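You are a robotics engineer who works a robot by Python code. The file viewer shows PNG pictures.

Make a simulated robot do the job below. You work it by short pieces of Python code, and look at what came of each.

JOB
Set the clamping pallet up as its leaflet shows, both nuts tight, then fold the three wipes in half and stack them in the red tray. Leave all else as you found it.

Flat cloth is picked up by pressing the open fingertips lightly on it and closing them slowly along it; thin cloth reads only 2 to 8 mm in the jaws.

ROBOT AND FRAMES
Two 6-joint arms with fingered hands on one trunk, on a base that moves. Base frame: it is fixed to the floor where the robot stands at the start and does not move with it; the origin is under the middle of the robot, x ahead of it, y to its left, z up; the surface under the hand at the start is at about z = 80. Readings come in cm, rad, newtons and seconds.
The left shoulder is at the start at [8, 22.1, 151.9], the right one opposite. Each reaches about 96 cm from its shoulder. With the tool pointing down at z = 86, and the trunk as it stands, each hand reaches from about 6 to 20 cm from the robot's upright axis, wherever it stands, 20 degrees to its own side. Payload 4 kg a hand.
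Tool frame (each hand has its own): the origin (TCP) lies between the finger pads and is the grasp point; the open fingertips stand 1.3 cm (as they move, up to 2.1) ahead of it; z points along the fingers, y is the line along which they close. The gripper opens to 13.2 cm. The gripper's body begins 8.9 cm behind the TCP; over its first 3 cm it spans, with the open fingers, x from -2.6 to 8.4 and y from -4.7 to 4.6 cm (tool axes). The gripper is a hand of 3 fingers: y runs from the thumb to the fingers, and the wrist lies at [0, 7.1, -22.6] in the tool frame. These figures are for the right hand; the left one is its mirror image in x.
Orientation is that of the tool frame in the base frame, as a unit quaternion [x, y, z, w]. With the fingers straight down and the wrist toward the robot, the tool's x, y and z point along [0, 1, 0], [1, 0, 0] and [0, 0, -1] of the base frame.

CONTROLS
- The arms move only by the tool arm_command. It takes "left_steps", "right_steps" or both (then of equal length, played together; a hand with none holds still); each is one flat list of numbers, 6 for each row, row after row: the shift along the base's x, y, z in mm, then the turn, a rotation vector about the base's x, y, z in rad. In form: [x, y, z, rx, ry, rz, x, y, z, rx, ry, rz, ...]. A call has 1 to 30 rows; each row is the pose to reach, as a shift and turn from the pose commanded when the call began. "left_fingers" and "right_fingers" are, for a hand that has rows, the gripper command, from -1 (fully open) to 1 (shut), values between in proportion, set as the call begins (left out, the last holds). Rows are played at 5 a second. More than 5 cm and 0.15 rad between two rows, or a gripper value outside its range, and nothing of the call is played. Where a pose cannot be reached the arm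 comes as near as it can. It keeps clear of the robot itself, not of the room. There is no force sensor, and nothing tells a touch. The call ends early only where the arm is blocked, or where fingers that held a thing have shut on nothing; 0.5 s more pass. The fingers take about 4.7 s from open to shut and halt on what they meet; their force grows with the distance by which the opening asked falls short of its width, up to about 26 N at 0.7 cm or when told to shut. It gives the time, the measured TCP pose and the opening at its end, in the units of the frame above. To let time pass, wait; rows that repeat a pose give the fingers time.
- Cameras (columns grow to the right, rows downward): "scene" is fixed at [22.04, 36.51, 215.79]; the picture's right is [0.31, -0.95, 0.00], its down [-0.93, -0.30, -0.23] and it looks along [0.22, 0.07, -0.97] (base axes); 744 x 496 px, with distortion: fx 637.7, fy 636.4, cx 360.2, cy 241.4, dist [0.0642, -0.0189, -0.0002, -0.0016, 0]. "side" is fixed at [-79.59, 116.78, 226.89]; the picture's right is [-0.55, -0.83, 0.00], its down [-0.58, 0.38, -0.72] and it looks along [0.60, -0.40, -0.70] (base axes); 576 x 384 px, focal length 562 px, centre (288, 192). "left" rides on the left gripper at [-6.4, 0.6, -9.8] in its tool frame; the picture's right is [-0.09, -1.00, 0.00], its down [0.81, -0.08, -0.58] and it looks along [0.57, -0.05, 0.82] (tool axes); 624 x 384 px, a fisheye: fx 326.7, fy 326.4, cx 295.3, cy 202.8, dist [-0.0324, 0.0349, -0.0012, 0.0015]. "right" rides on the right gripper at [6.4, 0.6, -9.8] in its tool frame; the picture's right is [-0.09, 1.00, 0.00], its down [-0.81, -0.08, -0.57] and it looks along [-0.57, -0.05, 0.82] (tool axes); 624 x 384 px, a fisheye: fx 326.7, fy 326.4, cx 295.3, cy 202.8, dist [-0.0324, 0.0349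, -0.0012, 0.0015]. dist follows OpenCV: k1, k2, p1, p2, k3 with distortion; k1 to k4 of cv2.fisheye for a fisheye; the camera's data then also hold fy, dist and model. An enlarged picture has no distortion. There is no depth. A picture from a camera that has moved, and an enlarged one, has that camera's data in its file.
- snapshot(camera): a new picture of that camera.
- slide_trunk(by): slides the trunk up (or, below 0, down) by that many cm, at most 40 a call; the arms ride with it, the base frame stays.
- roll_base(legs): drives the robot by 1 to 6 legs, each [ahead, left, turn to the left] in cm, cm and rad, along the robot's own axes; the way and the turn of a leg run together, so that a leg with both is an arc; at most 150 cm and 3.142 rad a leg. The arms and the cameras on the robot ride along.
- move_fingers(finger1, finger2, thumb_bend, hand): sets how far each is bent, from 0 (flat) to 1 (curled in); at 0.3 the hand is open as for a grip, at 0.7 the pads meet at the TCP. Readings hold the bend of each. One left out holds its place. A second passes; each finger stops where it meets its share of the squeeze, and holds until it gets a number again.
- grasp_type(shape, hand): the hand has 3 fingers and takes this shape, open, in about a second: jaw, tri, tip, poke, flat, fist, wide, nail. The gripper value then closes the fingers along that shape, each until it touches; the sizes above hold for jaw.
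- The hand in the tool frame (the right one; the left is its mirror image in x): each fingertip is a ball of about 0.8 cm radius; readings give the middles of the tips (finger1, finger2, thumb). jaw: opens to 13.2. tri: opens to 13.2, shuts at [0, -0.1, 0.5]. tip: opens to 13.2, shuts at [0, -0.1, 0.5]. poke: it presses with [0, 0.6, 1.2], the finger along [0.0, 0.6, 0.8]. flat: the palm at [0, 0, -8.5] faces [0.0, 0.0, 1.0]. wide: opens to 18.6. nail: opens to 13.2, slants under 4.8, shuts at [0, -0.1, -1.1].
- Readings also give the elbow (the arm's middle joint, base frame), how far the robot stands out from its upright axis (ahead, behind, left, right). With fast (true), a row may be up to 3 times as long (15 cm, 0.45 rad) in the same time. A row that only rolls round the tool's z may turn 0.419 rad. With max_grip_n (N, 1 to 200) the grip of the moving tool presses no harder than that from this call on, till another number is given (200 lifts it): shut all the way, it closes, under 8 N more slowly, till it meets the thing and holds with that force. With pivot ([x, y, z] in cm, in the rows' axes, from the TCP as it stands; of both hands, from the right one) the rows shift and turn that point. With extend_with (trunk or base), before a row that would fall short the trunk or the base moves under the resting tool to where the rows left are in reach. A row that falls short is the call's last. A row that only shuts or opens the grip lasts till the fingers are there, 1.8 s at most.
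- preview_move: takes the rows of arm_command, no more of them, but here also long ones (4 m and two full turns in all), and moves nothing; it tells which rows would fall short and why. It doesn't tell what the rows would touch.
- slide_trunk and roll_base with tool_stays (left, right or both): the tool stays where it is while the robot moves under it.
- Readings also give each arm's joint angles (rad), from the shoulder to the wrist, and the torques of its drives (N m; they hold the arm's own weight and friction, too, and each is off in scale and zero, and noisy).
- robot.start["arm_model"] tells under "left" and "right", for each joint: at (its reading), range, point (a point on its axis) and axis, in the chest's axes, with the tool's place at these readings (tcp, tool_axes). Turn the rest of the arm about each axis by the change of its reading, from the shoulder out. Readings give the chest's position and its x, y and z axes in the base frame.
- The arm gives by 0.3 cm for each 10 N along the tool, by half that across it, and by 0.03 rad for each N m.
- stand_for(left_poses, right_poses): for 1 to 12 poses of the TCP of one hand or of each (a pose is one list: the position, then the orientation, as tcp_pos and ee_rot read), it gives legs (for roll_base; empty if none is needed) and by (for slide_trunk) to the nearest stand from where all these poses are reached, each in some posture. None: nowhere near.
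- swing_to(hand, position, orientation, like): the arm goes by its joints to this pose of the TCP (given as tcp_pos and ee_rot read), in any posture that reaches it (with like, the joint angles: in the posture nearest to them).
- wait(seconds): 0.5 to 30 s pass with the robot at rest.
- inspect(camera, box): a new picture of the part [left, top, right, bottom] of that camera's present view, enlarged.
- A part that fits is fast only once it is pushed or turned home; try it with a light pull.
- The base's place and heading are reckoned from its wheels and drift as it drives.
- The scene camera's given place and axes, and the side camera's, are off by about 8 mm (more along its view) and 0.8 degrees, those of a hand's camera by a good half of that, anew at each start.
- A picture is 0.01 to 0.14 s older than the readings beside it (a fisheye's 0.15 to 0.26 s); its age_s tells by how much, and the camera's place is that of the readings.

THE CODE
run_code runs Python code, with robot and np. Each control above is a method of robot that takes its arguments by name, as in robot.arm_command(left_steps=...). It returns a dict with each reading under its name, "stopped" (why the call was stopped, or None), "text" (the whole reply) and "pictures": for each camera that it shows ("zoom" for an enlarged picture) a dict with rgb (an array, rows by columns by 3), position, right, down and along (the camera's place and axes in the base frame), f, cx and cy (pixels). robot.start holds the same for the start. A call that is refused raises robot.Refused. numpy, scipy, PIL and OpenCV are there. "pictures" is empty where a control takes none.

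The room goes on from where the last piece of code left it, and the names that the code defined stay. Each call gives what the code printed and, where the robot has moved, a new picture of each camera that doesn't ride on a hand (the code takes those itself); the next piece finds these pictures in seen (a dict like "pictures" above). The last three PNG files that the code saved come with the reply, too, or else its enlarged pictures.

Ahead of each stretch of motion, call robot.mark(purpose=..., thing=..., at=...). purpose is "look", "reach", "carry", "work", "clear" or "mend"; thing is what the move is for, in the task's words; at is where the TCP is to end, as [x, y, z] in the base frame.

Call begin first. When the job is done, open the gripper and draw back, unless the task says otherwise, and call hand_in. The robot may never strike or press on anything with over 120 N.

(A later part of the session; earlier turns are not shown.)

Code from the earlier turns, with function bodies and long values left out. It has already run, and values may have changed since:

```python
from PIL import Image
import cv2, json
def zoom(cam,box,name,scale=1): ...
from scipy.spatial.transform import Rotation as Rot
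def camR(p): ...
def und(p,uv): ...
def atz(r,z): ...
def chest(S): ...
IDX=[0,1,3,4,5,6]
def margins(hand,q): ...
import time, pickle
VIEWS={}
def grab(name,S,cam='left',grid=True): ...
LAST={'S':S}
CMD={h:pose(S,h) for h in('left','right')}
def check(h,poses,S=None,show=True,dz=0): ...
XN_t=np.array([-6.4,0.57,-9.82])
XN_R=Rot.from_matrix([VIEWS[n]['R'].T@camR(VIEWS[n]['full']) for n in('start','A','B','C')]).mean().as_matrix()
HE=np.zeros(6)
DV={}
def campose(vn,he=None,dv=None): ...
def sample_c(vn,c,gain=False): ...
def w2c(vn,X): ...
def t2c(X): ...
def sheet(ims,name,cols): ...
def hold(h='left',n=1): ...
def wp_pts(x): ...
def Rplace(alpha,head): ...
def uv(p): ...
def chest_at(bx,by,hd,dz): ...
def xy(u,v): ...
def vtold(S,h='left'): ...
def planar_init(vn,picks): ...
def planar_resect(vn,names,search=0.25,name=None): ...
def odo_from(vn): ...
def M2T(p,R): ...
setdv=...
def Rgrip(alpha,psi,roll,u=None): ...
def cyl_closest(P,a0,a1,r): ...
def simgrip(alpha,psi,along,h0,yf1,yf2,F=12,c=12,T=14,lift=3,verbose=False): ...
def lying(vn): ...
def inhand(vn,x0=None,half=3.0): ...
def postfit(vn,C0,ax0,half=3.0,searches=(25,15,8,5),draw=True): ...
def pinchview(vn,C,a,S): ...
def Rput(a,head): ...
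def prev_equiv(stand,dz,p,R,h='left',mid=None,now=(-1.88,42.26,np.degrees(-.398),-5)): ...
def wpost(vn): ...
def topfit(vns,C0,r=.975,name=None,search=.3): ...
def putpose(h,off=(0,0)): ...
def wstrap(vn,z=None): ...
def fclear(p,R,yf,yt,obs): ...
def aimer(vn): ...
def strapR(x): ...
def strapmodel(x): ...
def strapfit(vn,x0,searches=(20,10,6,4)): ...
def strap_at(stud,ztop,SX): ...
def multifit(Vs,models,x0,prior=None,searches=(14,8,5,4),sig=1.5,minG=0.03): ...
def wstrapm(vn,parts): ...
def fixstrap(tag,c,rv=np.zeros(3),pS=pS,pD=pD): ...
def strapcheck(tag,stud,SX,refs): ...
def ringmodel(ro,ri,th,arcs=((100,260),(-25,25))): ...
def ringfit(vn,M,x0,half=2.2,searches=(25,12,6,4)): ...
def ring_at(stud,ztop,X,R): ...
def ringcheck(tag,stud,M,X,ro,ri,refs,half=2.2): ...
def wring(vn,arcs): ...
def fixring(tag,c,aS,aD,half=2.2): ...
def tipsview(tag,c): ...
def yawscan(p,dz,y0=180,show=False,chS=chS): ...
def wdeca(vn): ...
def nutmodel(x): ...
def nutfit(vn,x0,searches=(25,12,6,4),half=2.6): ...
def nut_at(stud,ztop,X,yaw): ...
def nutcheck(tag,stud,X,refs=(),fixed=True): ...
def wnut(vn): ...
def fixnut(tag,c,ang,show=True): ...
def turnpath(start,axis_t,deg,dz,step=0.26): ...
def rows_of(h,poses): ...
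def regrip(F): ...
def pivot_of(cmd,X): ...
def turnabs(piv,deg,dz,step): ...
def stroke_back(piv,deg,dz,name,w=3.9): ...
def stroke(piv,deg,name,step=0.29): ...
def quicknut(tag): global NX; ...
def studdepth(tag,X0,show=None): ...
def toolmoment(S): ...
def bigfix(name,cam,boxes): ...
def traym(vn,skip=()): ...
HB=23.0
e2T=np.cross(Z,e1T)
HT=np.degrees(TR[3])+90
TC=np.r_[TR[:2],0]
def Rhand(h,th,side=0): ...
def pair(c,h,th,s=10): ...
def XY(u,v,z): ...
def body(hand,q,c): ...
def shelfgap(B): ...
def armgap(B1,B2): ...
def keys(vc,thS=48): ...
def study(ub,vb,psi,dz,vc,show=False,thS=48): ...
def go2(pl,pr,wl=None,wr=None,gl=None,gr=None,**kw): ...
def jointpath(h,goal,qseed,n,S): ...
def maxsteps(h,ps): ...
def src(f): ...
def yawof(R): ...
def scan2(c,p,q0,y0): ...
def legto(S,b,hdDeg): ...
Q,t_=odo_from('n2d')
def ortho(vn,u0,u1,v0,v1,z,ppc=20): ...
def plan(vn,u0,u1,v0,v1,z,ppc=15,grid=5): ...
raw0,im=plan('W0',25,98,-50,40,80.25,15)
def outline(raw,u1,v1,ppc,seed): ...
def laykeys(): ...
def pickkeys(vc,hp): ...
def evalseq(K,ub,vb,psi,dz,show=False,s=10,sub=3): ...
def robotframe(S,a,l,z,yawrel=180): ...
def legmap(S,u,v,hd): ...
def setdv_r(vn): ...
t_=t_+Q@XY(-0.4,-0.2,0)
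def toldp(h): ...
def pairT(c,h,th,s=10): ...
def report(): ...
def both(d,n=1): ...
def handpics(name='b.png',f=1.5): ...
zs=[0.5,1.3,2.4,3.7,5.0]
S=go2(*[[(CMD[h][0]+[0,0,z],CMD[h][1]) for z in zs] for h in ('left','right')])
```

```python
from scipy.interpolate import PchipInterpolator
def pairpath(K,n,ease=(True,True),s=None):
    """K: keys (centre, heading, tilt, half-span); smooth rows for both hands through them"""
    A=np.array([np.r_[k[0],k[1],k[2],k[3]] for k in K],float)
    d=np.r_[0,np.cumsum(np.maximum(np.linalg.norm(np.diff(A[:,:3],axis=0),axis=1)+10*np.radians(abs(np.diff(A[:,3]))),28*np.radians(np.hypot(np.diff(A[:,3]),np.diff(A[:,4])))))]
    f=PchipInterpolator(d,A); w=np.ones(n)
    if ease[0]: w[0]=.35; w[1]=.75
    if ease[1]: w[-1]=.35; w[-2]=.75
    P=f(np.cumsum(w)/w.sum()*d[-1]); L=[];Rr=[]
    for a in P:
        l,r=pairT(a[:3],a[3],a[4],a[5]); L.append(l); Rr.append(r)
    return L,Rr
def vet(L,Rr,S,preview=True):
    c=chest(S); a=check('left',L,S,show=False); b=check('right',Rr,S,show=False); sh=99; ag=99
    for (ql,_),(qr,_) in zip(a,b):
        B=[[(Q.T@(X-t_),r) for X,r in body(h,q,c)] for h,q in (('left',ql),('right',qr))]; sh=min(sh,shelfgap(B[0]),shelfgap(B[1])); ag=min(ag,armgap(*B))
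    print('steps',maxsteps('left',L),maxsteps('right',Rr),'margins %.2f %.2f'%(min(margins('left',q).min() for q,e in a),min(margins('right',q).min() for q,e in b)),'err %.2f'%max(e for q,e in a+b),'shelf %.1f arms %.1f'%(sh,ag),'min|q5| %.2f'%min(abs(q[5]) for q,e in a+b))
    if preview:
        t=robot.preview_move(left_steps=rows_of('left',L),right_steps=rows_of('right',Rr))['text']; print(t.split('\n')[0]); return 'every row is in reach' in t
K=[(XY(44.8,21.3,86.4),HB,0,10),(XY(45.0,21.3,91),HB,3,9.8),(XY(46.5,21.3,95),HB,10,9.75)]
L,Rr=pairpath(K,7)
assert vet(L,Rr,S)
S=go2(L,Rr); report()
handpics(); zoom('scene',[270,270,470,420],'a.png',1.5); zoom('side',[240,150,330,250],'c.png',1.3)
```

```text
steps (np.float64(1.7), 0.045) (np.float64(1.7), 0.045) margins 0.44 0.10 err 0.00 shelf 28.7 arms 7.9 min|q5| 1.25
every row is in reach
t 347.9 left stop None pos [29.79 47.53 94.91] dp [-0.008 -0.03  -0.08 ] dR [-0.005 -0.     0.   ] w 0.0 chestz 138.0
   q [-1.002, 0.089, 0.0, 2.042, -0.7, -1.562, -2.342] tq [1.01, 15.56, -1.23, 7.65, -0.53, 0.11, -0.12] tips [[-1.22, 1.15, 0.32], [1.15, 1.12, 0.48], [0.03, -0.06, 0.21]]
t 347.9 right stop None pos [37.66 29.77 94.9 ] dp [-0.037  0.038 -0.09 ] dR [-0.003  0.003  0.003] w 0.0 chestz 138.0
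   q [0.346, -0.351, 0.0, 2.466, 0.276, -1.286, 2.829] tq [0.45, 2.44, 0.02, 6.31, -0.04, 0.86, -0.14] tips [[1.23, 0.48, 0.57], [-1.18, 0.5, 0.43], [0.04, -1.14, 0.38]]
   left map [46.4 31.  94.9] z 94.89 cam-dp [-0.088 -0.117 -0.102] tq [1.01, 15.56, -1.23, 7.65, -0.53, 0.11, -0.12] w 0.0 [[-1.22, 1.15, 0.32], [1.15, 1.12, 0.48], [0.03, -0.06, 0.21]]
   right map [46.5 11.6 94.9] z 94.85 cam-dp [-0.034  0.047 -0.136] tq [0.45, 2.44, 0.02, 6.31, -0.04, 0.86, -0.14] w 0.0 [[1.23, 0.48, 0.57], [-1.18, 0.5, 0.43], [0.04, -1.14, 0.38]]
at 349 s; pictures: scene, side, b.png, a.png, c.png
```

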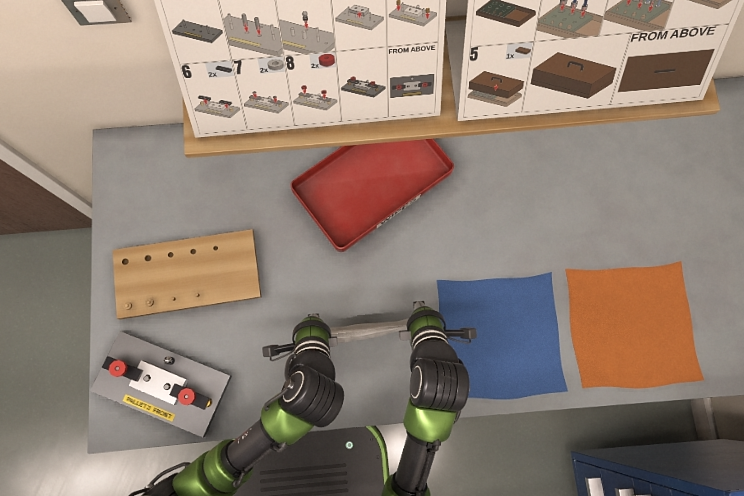

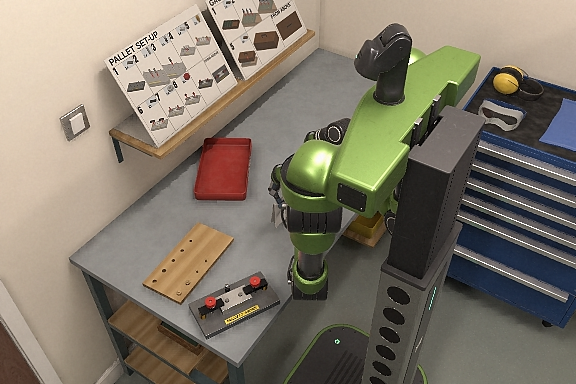

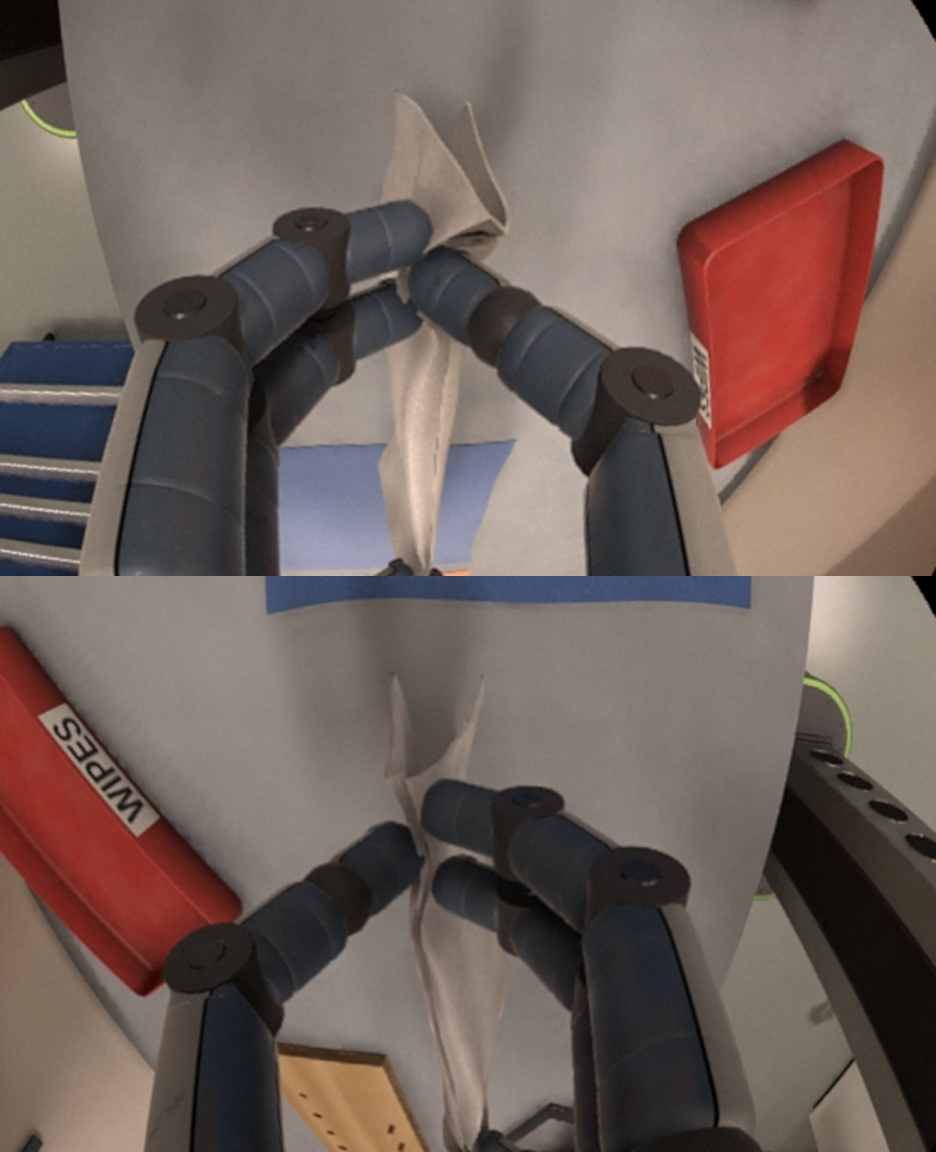

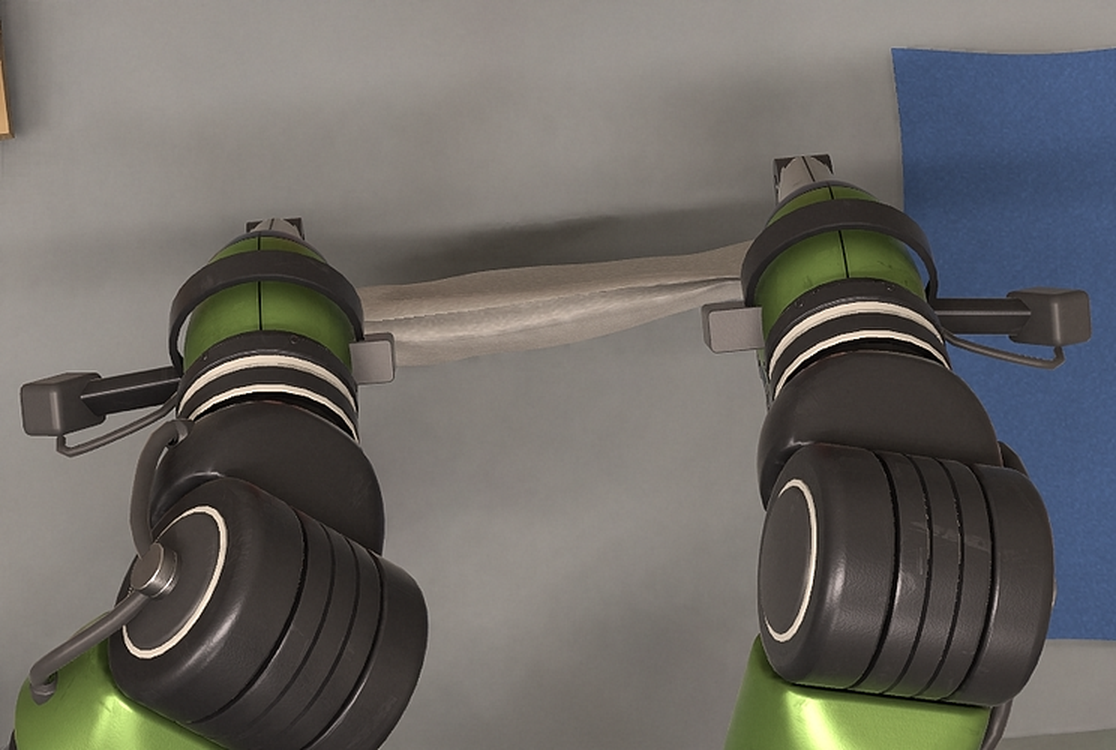

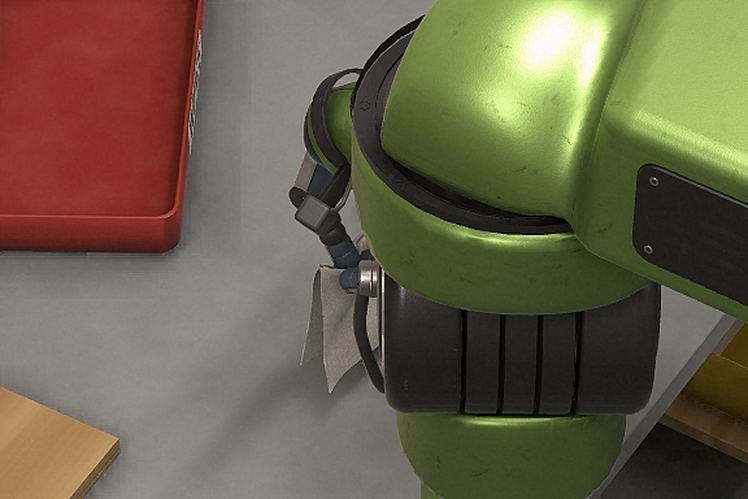

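```python
def snapview(vn,cam):
    VIEWS[vn]=dict(full=robot.snapshot(camera=cam)['pictures'][cam],tiles=[],cam=cam)
    if cam=='left': setdv(vn)
    elif cam=='right': setdv_r(vn)
    else: DV[vn]=DV[cam].copy()
def rayof(vn,px,scale=1):
    p,R=campose(vn); d=R@und(VIEWS[vn]['full'],(np.array(px,float)+.5)/scale)[0]; return p,d/np.linalg.norm(d)
def zoomray(cam,z,px,scale):
    d=camR(z)@und(z,(np.array(px,float)+.5)/scale)[0]; dv=DV[cam]; d=Rot.from_rotvec(dv[3:]).as_matrix()@d; return np.array(z['position'])+dv[:3],d/np.linalg.norm(d)
def meet(*rs):
    A=sum(np.eye(3)-np.outer(d,d) for o,d in rs); b=sum((np.eye(3)-np.outer(d,d))@o for o,d in rs); X=np.linalg.solve(A,b)
    return X,[round(float(np.linalg.norm(np.cross(X-o,d))),2) for o,d in rs]
snapview('hl','left'); snapview('hr','right'); z=robot.inspect(camera='side',box=[240,150,330,250])['pictures']['zoom']
for nme,a,b in (('near-left',(397,91),(329,391)),('far-left',(469,102),(302,364))):
    X,e=meet(rayof('hl',a,1.5),zoomray('side',z,b,1.3)); print(nme,uv(X),e)
for nme,a in (('near-right',(484,674-576)),('far-right',(394,674-576))):
    o,d=rayof('hr',a,1.5); print(nme,[uv(atz((o,d),zz)) for zz in (83,84,85)])
o,d=rayof('hl',(378,461),1.5); print('near-right from left',[uv(atz((o,d),zz)) for zz in (83,84,85)])
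```

```text
near-left [46.2 33.5 84.3] [0.03, 0.03]
far-left [48.8 33.3 85.2] [0.19, 0.19]
near-right [array([46.5,  9.5, 83. ]), array([46.4,  9.3, 84. ]), array([46.3,  9.1, 85. ])]
far-right [array([50.5,  9.2, 83. ]), array([50.2,  9. , 84. ]), array([49.9,  8.8, 85. ])]
near-right from left [array([45.9,  7.7, 83. ]), array([45.8,  9.1, 84. ]), array([45.7, 10.5, 85. ])]
at 353 s; pictures: 1394_zoom.png
```

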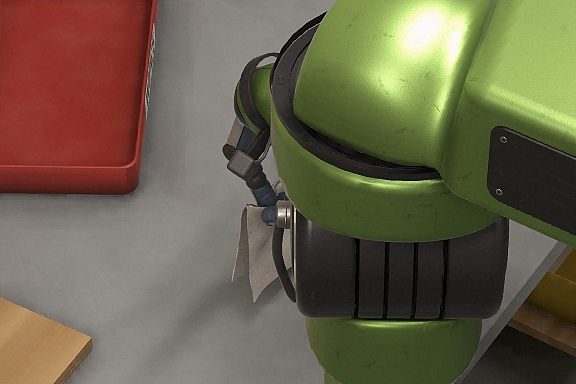

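```python
leg=legmap(S,8,11.5,HB-2); print(leg)
robot.mark(purpose='carry',thing='folded white wipe to the red tray',at=[float(x) for x in pairT(TC+[0,0,83],HT,18)[0][0]])
def basemove(S0,S1):
    """carry the commanded poses along with the base"""
    x0,y0,h0=S0['robot x, y, heading']; x1,y1,h1=S1['robot x, y, heading']; D=Rot.from_rotvec([0,0,h1-h0]).as_matrix()
    for h in ('left','right'):
        p,R=CMD[h]; CMD[h]=(np.array([x1,y1,0])+D@(p-[x0,y0,0]),D@R)
S0=S; S=robot.roll_base(legs=[leg]); LAST['S']=S; basemove(S0,S)
print(S['stopped'],S['time_s'],S['robot x, y, heading'],uv(Q.T@(np.r_[S['robot x, y, heading'][:2],0]-t_)),np.degrees(S['robot x, y, heading'][2]))
report(); handpics()
```

```text
[1.6893566029151024, -29.848849075971746, -0.0288324200160745]
None 355.2 [2.81, 14.34, 0.386] [ 8.4 11.6  0. ] 22.116170892049777
   left map [47.1 -0.  94.9] z 94.90 cam-dp [-0.367 -0.494 -0.093] tq [0.53, 16.08, -1.24, 7.03, -0.5, 0.14, -0.05] w 0.0 [[-1.22, 1.15, 0.32], [1.15, 1.12, 0.48], [0.03, -0.06, 0.21]]
   right map [ 46.6 -19.4  94.9] z 94.86 cam-dp [-0.402 -0.433 -0.126] tq [0.73, 3.11, -0.41, 6.64, 0.02, 0.64, -0.17] w 0.0 [[1.23, 0.48, 0.57], [-1.18, 0.5, 0.43], [0.04, -1.14, 0.38]]
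at 355 s; pictures: scene, side, b.png
```

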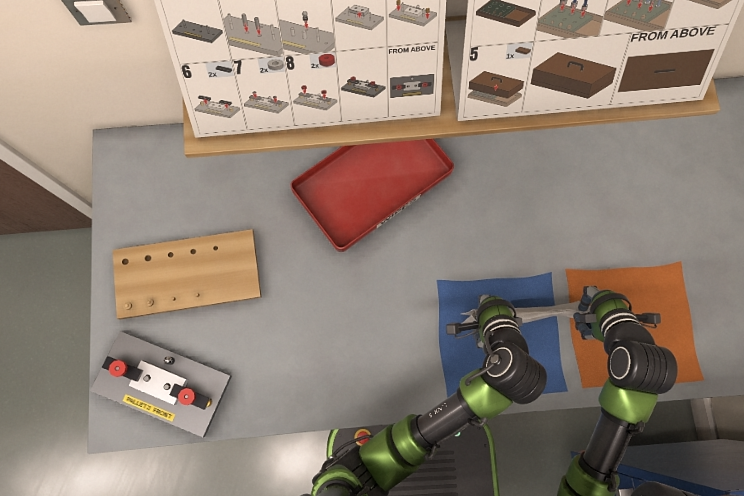

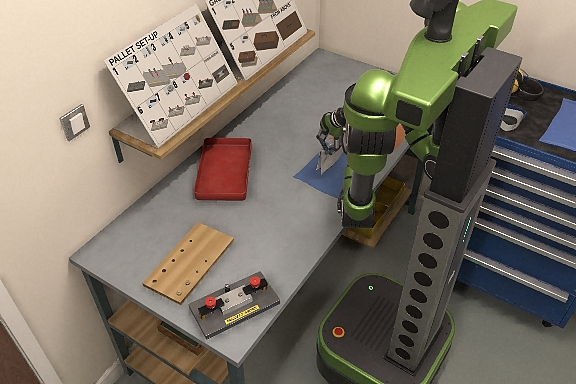

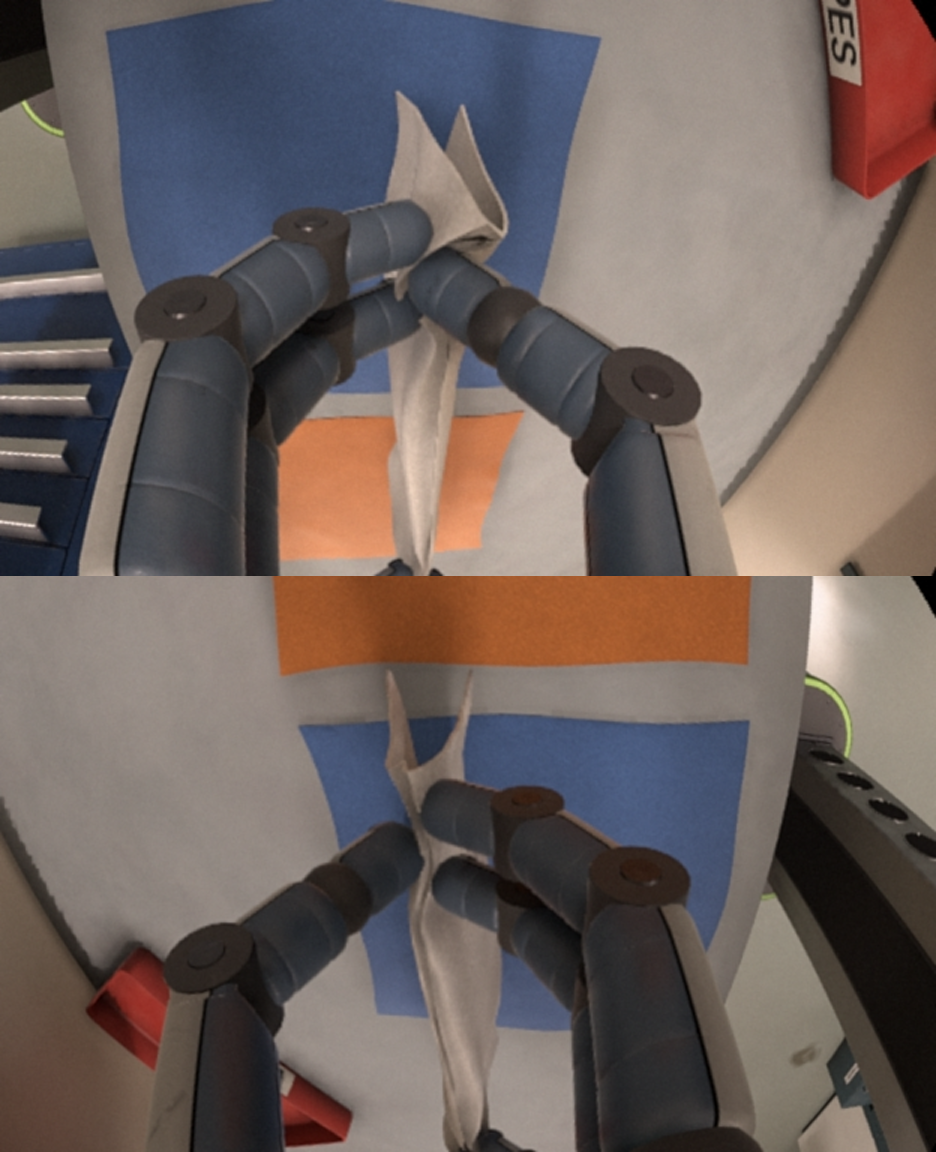

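```python
CORN={}
for nme,seed in (('white',(45,21)),('blue',(45,-7)),('orange',(45,-35))):
    m,us,vs=outline(raw0,98,40,15,seed)
    CORN[nme]={k:np.array([us[np.argmax(a*us+b*vs)]+a*.07,vs[np.argmax(a*us+b*vs)]+b*.07]) for k,(a,b) in dict(FL=(1,1),FR=(1,-1),NL=(-1,1),NR=(-1,-1)).items()}
print(CORN)
grab('wC',S); setdv('wC')
rawC,im=plan('wC',25,95,-52,20,80.15,15); Image.fromarray(im).save('a.png')
for k,px in ((('blue','NL'),(106,31)),(('blue','FL'),(601,38)),(('orange','FL'),(523,411)),(('orange','FR'),(481,548))):
    print(k,uv(atz(rayof('wC',px,1.5),80.15)),CORN[k[0]][k[1]])
```

```text
{'white': {'FL': array([57.77 , 32.903]), 'FR': array([57.303,  8.363]), 'NL': array([32.697, 33.77 ]), 'NR': array([32.297,  8.83 ])}, 'blue': {'FL': array([57.77 ,  5.037]), 'FR': array([ 57.437, -19.903]), 'NL': array([32.497,  5.703]), 'NR': array([ 32.23 , -19.237])}, 'orange': {'FL': array([ 57.77, -23.03]), 'FR': array([ 57.37 , -47.837]), 'NL': array([ 32.697, -22.23 ]), 'NR': array([ 32.297, -47.303])}}
grab wC 25.9 s
('blue', 'NL') [32.7  5.9 80.2] [32.497  5.703]
('blue', 'FL') [57.9  5.2 80.2] [57.77   5.037]
('orange', 'FL') [ 57.7 -22.6  80.2] [ 57.77 -23.03]
('orange', 'FR') [ 57.4 -47.8  80.2] [ 57.37  -47.837]
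at 360 s; pictures: a.png
```

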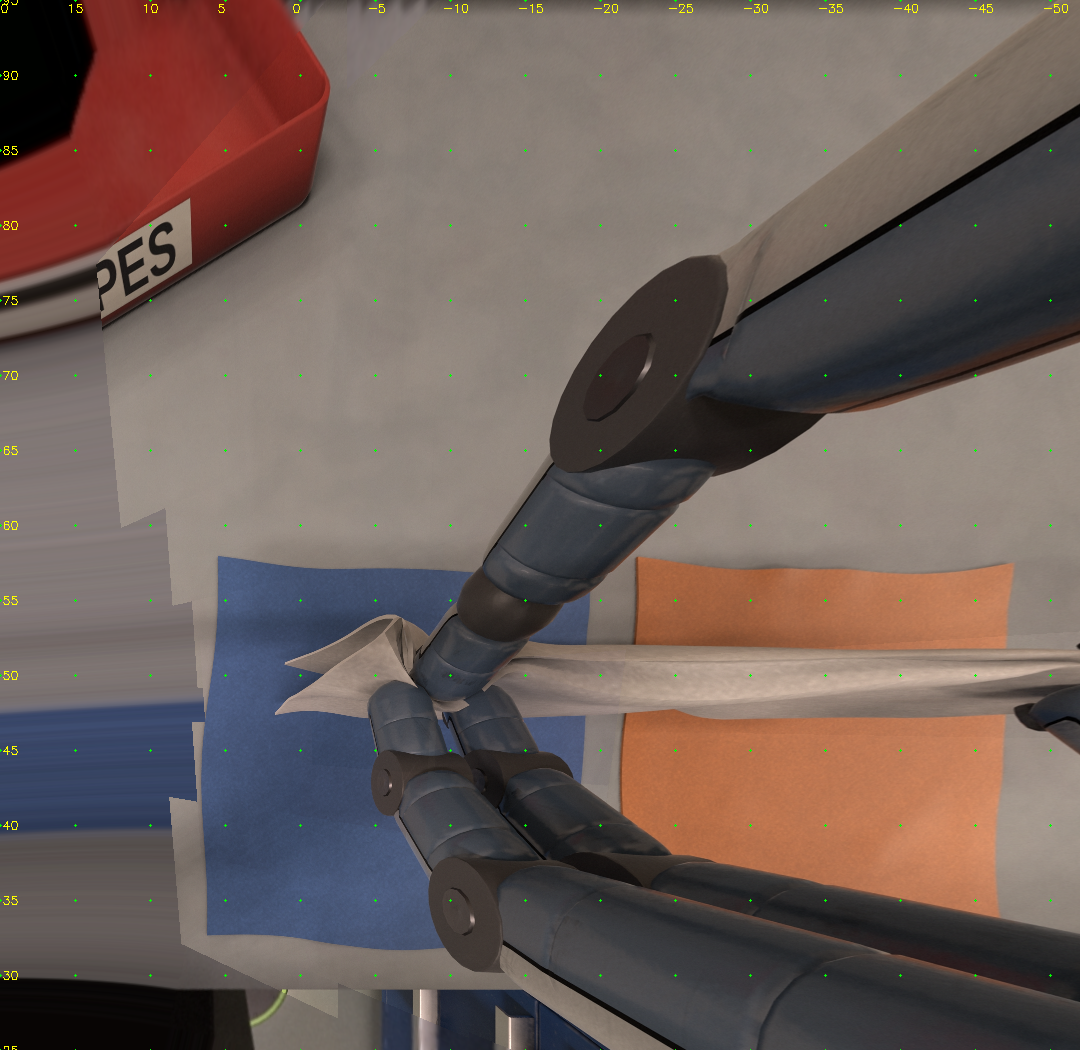

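```python
t_=t_+Q@XY(0.14,0.46,0)
for h,off in (('left',[-0.06,-0.06,-0.10]),('right',[-0.04,0.04,-0.13])):
    p,R,_=toldp(h); CMD[h]=(p-off,CMD[h][1]); print(h,Rot.from_matrix(R@CMD[h][1].T).as_rotvec(),uv(Q.T@(CMD[h][0]-t_)),yawof(Q.T@R))
nT=np.array([-e2T[1],e2T[0],0])
def tcoord(X): d=np.array(X)-TC; return np.round([d@nT,d@e2T,X[2]],2)
def trayplan(vn,z,ppc=25,A=19,B=12.5):
    a=A-(np.arange(int(2*A*ppc))+.5)/ppc; b=B-(np.arange(int(2*B*ppc))+.5)/ppc; Bb,Aa=np.meshgrid(b,a,indexing='ij')
    X=TC+Aa[...,None]*nT+Bb[...,None]*e2T+[0,0,z]; im=np.clip(sample_c(vn,w2c(vn,X.reshape(-1,3))),0,255).reshape(*Aa.shape,3).astype(np.uint8)
    for aa in range(-18,19,2):
        for bb in range(-12,13,2): cv2.circle(im,(int((A-aa)*ppc),int((B-bb)*ppc)),2 if aa*bb==0 else 1,(0,255,0),-1)
        cv2.putText(im,str(aa),(int((A-aa)*ppc)-8,int(2*B*ppc)-3),0,.4,(255,255,0),1)
    for bb in range(-12,13,2): cv2.putText(im,str(bb),(2,int((B-bb)*ppc)+4),0,.4,(255,255,0),1)
    return im
def trayviews(z=80.5,name='a.png'):
    bigfix('Tsc','scene',[[280,130,466,254]]); bigfix('Tsd','side',[[170,125,278,205]])
    sheet([trayplan('Tsc',z),trayplan('Tsd',z)],name,1)
trayviews(83.93,'a.png'); sheet([trayplan('Tsc',80.3),trayplan('Tsd',80.3)],'b.png',1)
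```

```text
left [-0.004  0.003 -0.006] [47.1 -0.7 95. ] -158.73069279640893
right [-0.006  0.    -0.001] [ 46.5 -20.1  95. ] -158.4418319738919
at 364 s; pictures: a.png, b.png
```

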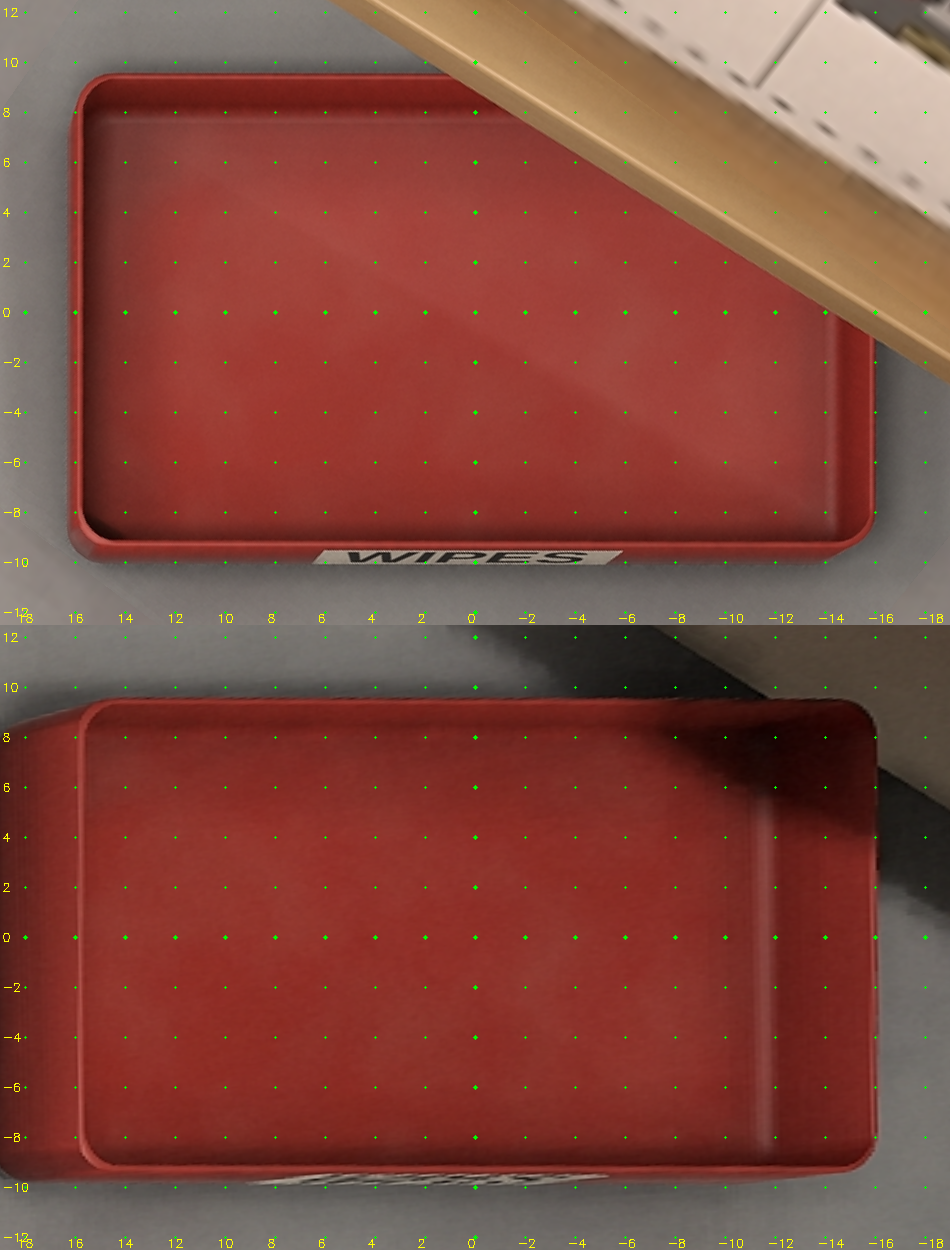

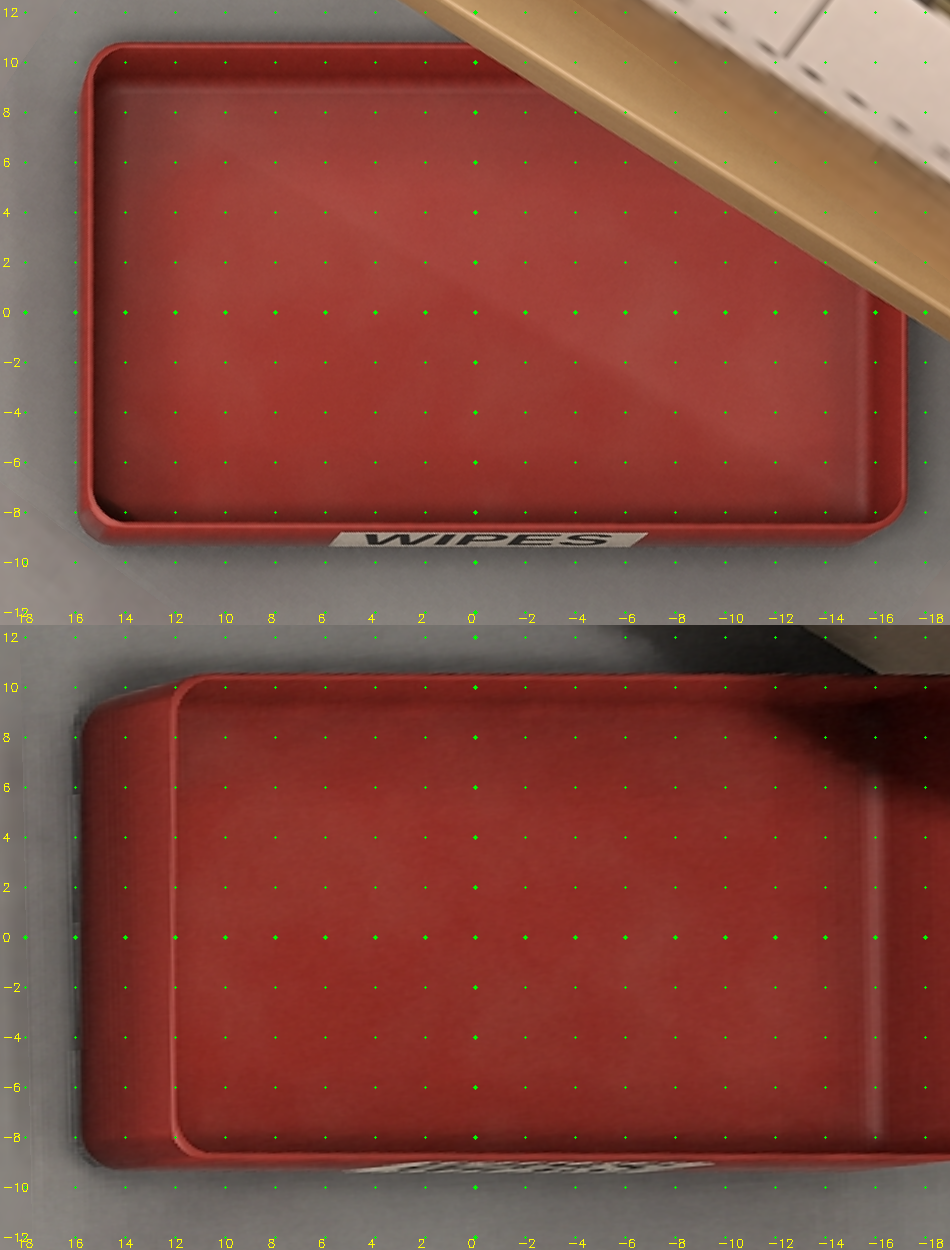

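```python
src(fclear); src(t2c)
def pix2tool(px,scale,x):
    d=und(VIEWS['wC']['full'],(np.array(px,float)+.5)/scale)[0]; Rc=Rot.from_rotvec(HE[3:]).as_matrix()@XN_R; o=XN_t+HE[:3]; d=Rc@d; return o+d*(x-o[0])/d[0]
for nme,px,x in (('tip',(403,230),-1.2),('j1',(311,225),-2.1),('j2',(183,305),-2.3),('j2 edge',(135,325),-2.3),('j1 edge',(290,212),-2.1),('thumb j2',(652,383),-1.1),('thumb j1',(498,325),0),('prox',(130,500),-1.2)):
    print(nme,pix2tool(px,1.5,x))
```

```text
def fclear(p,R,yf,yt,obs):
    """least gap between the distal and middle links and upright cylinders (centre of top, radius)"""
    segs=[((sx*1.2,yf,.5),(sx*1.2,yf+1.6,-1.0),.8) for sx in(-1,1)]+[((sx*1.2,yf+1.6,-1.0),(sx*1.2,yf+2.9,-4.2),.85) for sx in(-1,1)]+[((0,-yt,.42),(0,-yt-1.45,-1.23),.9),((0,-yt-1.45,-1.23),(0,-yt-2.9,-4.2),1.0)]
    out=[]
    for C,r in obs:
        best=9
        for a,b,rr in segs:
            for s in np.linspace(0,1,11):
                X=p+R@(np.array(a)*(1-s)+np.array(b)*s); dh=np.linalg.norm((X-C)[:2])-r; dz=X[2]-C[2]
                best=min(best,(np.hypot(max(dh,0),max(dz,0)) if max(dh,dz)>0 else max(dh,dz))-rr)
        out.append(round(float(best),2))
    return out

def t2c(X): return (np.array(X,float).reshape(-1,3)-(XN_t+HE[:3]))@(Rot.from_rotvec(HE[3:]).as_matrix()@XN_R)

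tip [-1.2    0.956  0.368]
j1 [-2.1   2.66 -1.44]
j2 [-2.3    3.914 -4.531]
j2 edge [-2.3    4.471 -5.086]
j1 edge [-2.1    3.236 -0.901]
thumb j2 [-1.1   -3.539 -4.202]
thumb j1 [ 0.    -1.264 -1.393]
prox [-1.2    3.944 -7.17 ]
at 364 s; pictures: none, as the robot has not moved
```

```python
def TP(b,z,a=0): return TC+b*e2T+a*nT+[0,0,z]
def curkey():
    pl_,pr_=[Q.T@(CMD[h][0]-t_) for h in ('left','right')]; d=pl_-pr_; R=Q.T@CMD['left'][1]
    return ((pl_+pr_)/2,np.degrees(np.arctan2(d[1],d[0]))-90,np.degrees(np.arccos(-R[2,2])),np.linalg.norm(d)/2)
k0=curkey(); print(k0,uv(k0[0]))
SP=9.75
K=[k0,(XY(57,-3,96.3),HB+12,24,SP),(TP(-13,96.6),HT-3,39,SP),(TP(-6,95.8),HT,45,SP),(TP(5.3,93.0),HT,49,SP)]
L,Rr=pairpath(K,22)
print(vet(L,Rr,S))
for l,r in zip(L,Rr): print(tcoord(Q.T@((l[0]+r[0])/2-t_)),uv(Q.T@(l[0]-t_)),uv(Q.T@(r[0]-t_)),round(np.degrees(np.arccos(-l[1][2,2])),1))
a=check('left',L,S,show=False); b=check('right',Rr,S,show=False)
for (ql,_),(qr,_) in list(zip(a,b))[::2]: print(ql[IDX],qr[IDX])
```

```text
(array([47.132,  8.734, 94.98 ]), np.float64(21.346686386480158), np.float64(9.999999999999902), np.float64(9.710806147883465)) [ 46.8 -10.4  95. ]
steps (np.float64(2.79), 0.065) (np.float64(2.81), 0.065) margins 0.45 0.12 err 0.00 shelf 4.0 arms 7.2 min|q5| 0.37
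every row is in reach
True
[ -4.96 -42.91  95.09] [47.6 -0.2 95.1] [ 47.4 -19.7  95.1] 11.0
[ -4.93 -41.18  95.34] [48.7  0.7 95.3] [ 49.1 -18.7  95.3] 13.1
[ -4.83 -38.88  95.64] [50.2  2.  95.6] [ 51.5 -17.4  95.6] 15.8
[ -4.68 -36.57  95.91] [51.6  3.3 95.9] [ 53.8 -16.   95.9] 18.4
[ -4.47 -34.26  96.13] [53.1  4.7 96.1] [ 56.1 -14.6  96.1] 20.9
[ -4.19 -31.95  96.27] [54.5  6.  96.3] [ 58.3 -13.1  96.3] 23.2
[ -3.82 -29.65  96.34] [55.9  7.5 96.3] [ 60.4 -11.5  96.3] 25.4
[ -3.32 -27.36  96.41] [57.2  9.  96.4] [62.5 -9.7 96.4] 27.4
[ -2.74 -25.06  96.46] [58.4 10.6 96.5] [64.6 -7.9 96.5] 29.4
[ -2.12 -22.76  96.51] [59.7 12.2 96.5] [66.6 -6.  96.5] 31.2
[ -1.5  -20.44  96.55] [60.9 13.8 96.5] [68.6 -4.1 96.5] 33.0
[ -0.91 -18.11  96.57] [62.3 15.4 96.6] [70.6 -2.3 96.6] 34.8
[ -0.42 -15.75  96.59] [63.7 16.9 96.6] [72.6 -0.5 96.6] 36.7
[ -0.04 -13.35  96.6 ] [65.3 18.4 96.6] [74.7  1.2 96.6] 38.7
[  0.11 -10.88  96.49] [67.2 19.7 96.5] [76.9  2.8 96.5] 41.0
[ 0.05 -8.31 96.16] [69.2 20.9 96.2] [79.3  4.2 96.2] 43.4
[-0.   -5.7  95.75] [71.4 22.2 95.8] [81.6  5.6 95.8] 45.2
[ 0.   -3.07 95.27] [73.6 23.5 95.3] [83.9  7.  95.3] 46.5
[-0.   -0.41 94.66] [75.9 24.9 94.7] [86.1  8.4 94.7] 47.6
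[ 0.    2.29 93.92] [78.1 26.4 93.9] [88.4  9.8 93.9] 48.5
[ 0.    4.34 93.31] [79.9 27.4 93.3] [90.2 10.9 93.3] 48.9
[ 0.   5.3 93. ] [80.7 28.  93. ] [91.  11.4 93. ] 49.0
[-0.99   0.091  2.035 -0.717 -1.554 -2.338] [ 0.326 -0.332  2.449  0.28  -1.27   2.832]
[-0.952  0.072  2.043 -0.802 -1.514 -2.302] [ 0.244 -0.28   2.395  0.305 -1.188  2.825]
[-0.904  0.057  2.039 -0.892 -1.467 -2.259] [ 0.162 -0.215  2.317  0.343 -1.093  2.803]
[-0.848  0.045  2.02  -0.973 -1.419 -2.213] [ 0.089 -0.147  2.223  0.39  -0.998  2.768]
[-0.786  0.038  1.997 -1.047 -1.38  -2.166] [ 0.02  -0.072  2.117  0.448 -0.911  2.718]
[-0.718  0.039  1.963 -1.115 -1.34  -2.12 ] [-0.042  0.01   1.996  0.521 -0.828  2.65 ]
[-0.645  0.052  1.912 -1.18  -1.289 -2.071] [-0.093  0.098  1.856  0.618 -0.738  2.558]
[-0.571  0.083  1.828 -1.256 -1.219 -2.004] [-0.13   0.194  1.687  0.767 -0.632  2.409]
[-0.492  0.135  1.698 -1.342 -1.125 -1.907] [-0.158  0.305  1.468  1.002 -0.516  2.167]
[-0.397  0.195  1.562 -1.399 -1.007 -1.82 ] [-0.196  0.434  1.217  1.275 -0.411  1.875]
[-0.318  0.266  1.411 -1.461 -0.915 -1.723] [-0.226  0.588  0.911  1.7   -0.366  1.426]
at 368 s; pictures: scene, side
```

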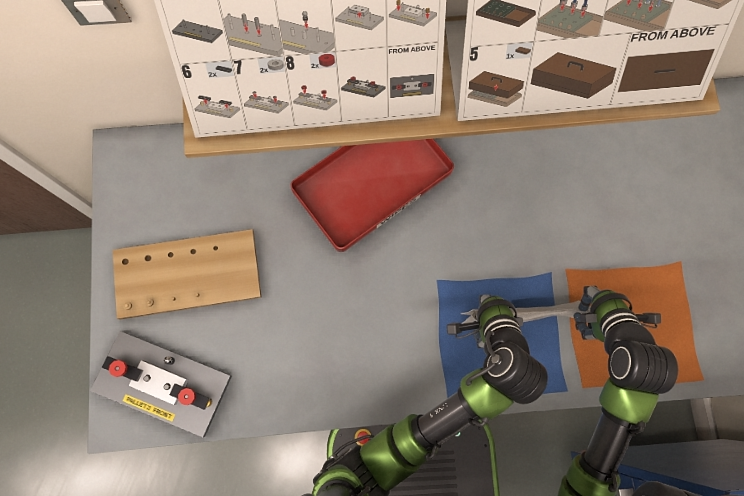

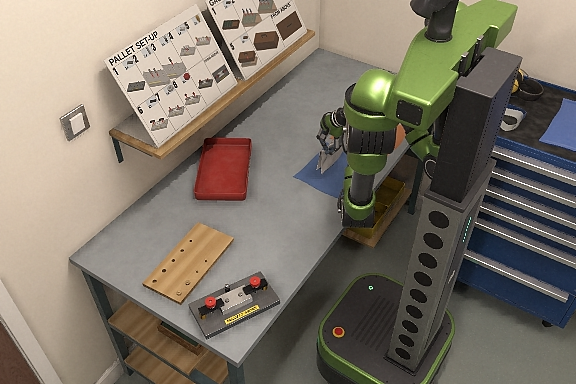

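```python
robot.mark(purpose='carry',thing='folded white wipe into the red tray',at=[float(x) for x in L[-1][0]])
S=go2(L,Rr); report()
handpics(); zoom('scene',[270,120,500,290],'a.png',1.5); zoom('side',[160,110,300,220],'c.png',1.8)
```

```text
t 373.5 left stop None pos [62.29 59.2  92.87] dp [ 0.021  0.135 -0.12 ] dR [ 0.004  0.003 -0.006] w 0.0 chestz 138.0
   q [-0.304, 0.267, 0.0, 1.403, -1.473, -0.894, -1.712] tq [1.52, 20.74, -1.27, 8.23, -0.63, -0.1, -0.1] tips [[-1.17, 0.99, 0.37], [1.15, 1.12, 0.48], [0.03, -0.06, 0.21]]
t 373.5 right stop None pos [78.32 48.17 92.99] dp [-0.054  0.099  0.   ] dR [-0.007  0.001  0.   ] w 0.0 chestz 138.0
   q [-0.236, 0.602, 0.0, 0.888, 1.726, -0.358, 1.395] tq [1.08, 19.89, -0.18, 8.04, 0.31, 0.18, -0.09] tips [[1.23, 0.48, 0.57], [-1.18, 0.5, 0.43], [0.04, -1.14, 0.38]]
   left map [80.7 28.  92.9] z 92.85 cam-dp [-0.028  0.054 -0.143] tq [1.52, 20.74, -1.27, 8.23, -0.63, -0.1, -0.1] w 0.0 [[-1.17, 0.99, 0.37], [1.15, 1.12, 0.48], [0.03, -0.06, 0.21]]
   right map [91.  11.5 92.9] z 92.91 cam-dp [-0.065  0.097 -0.079] tq [1.08, 19.89, -0.18, 8.04, 0.31, 0.18, -0.09] w 0.0 [[1.23, 0.48, 0.57], [-1.18, 0.5, 0.43], [0.04, -1.14, 0.38]]
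at 373 s; pictures: scene, side, b.png, a.png, c.png
```

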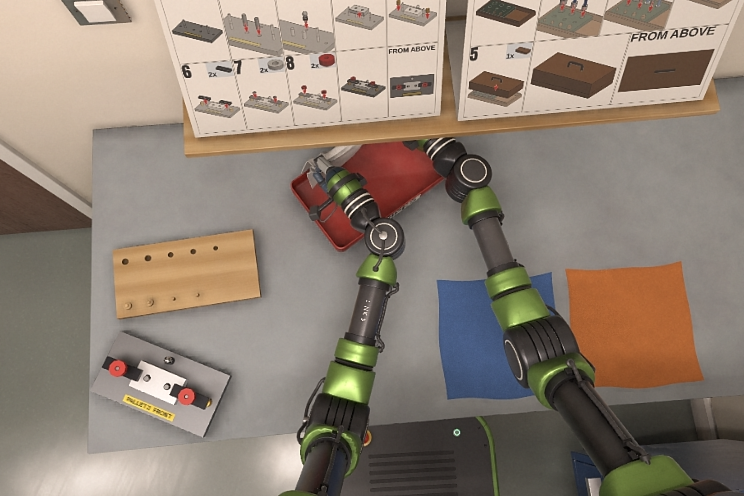

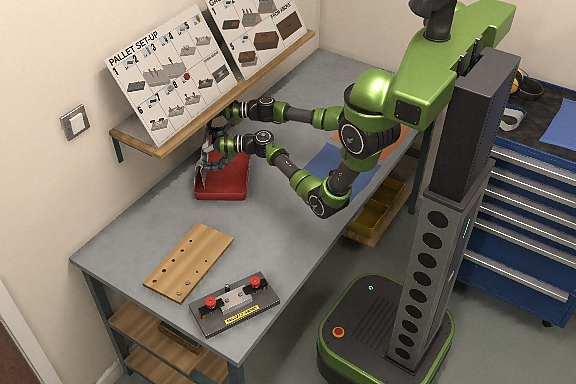

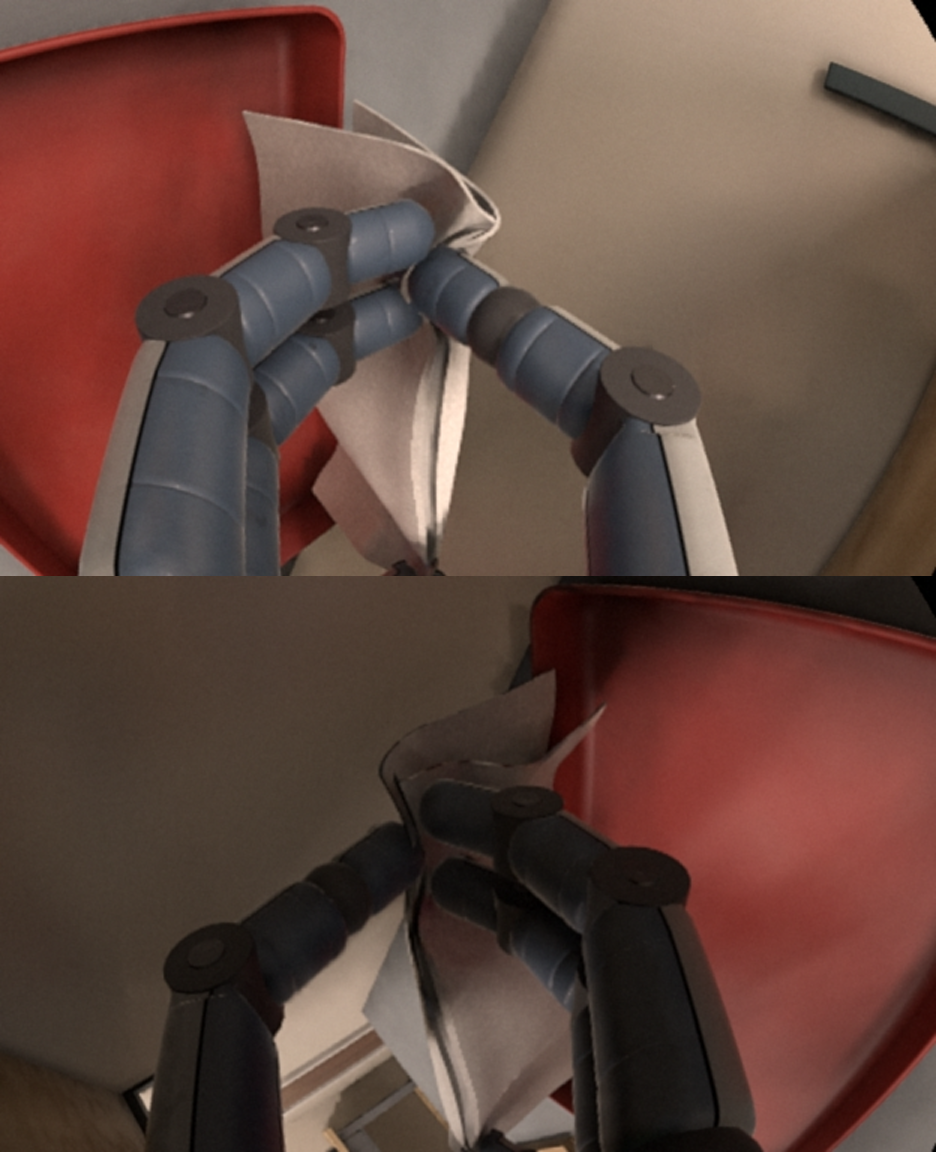

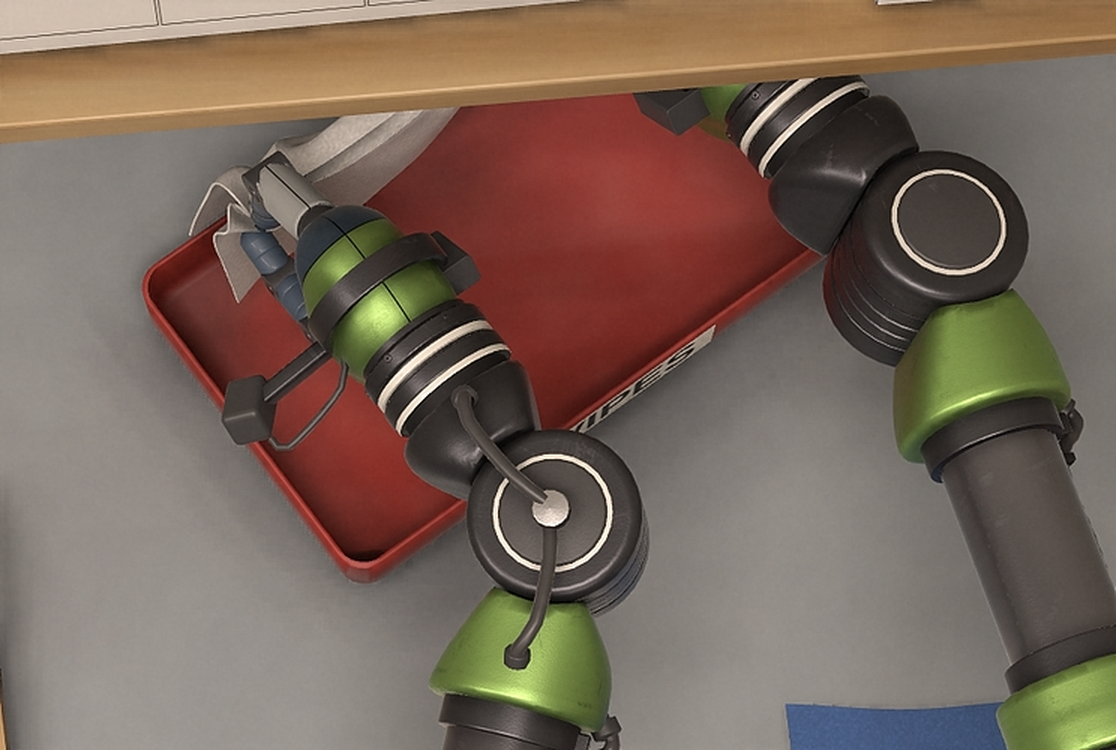

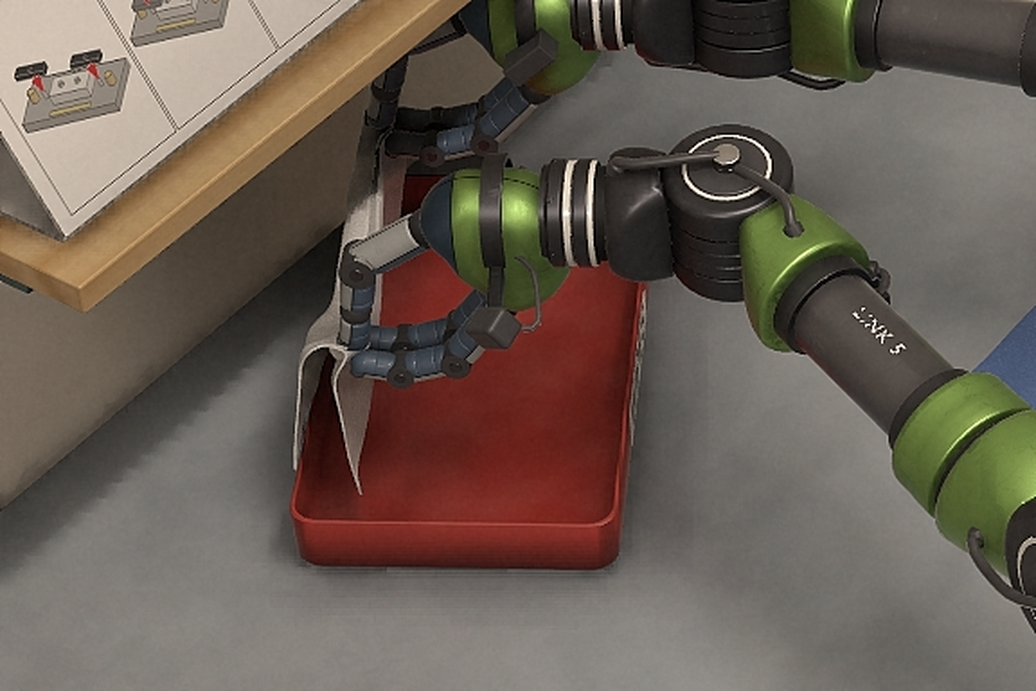

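```python
time.sleep(2)
snapview('hl','left'); snapview('hr','right')
zs=zoom('scene',[285,135,375,205],'a.png',1.5); zd=zoom('side',[180,140,250,205],'c.png',1.5)
sheet([cv2.resize(VIEWS[v]['full']['rgb'],None,fx=1.5,fy=1.5,interpolation=cv2.INTER_CUBIC) for v in ('hl','hr')],'b.png',1)
```

```text
at 373 s; pictures: a.png, c.png, b.png
```

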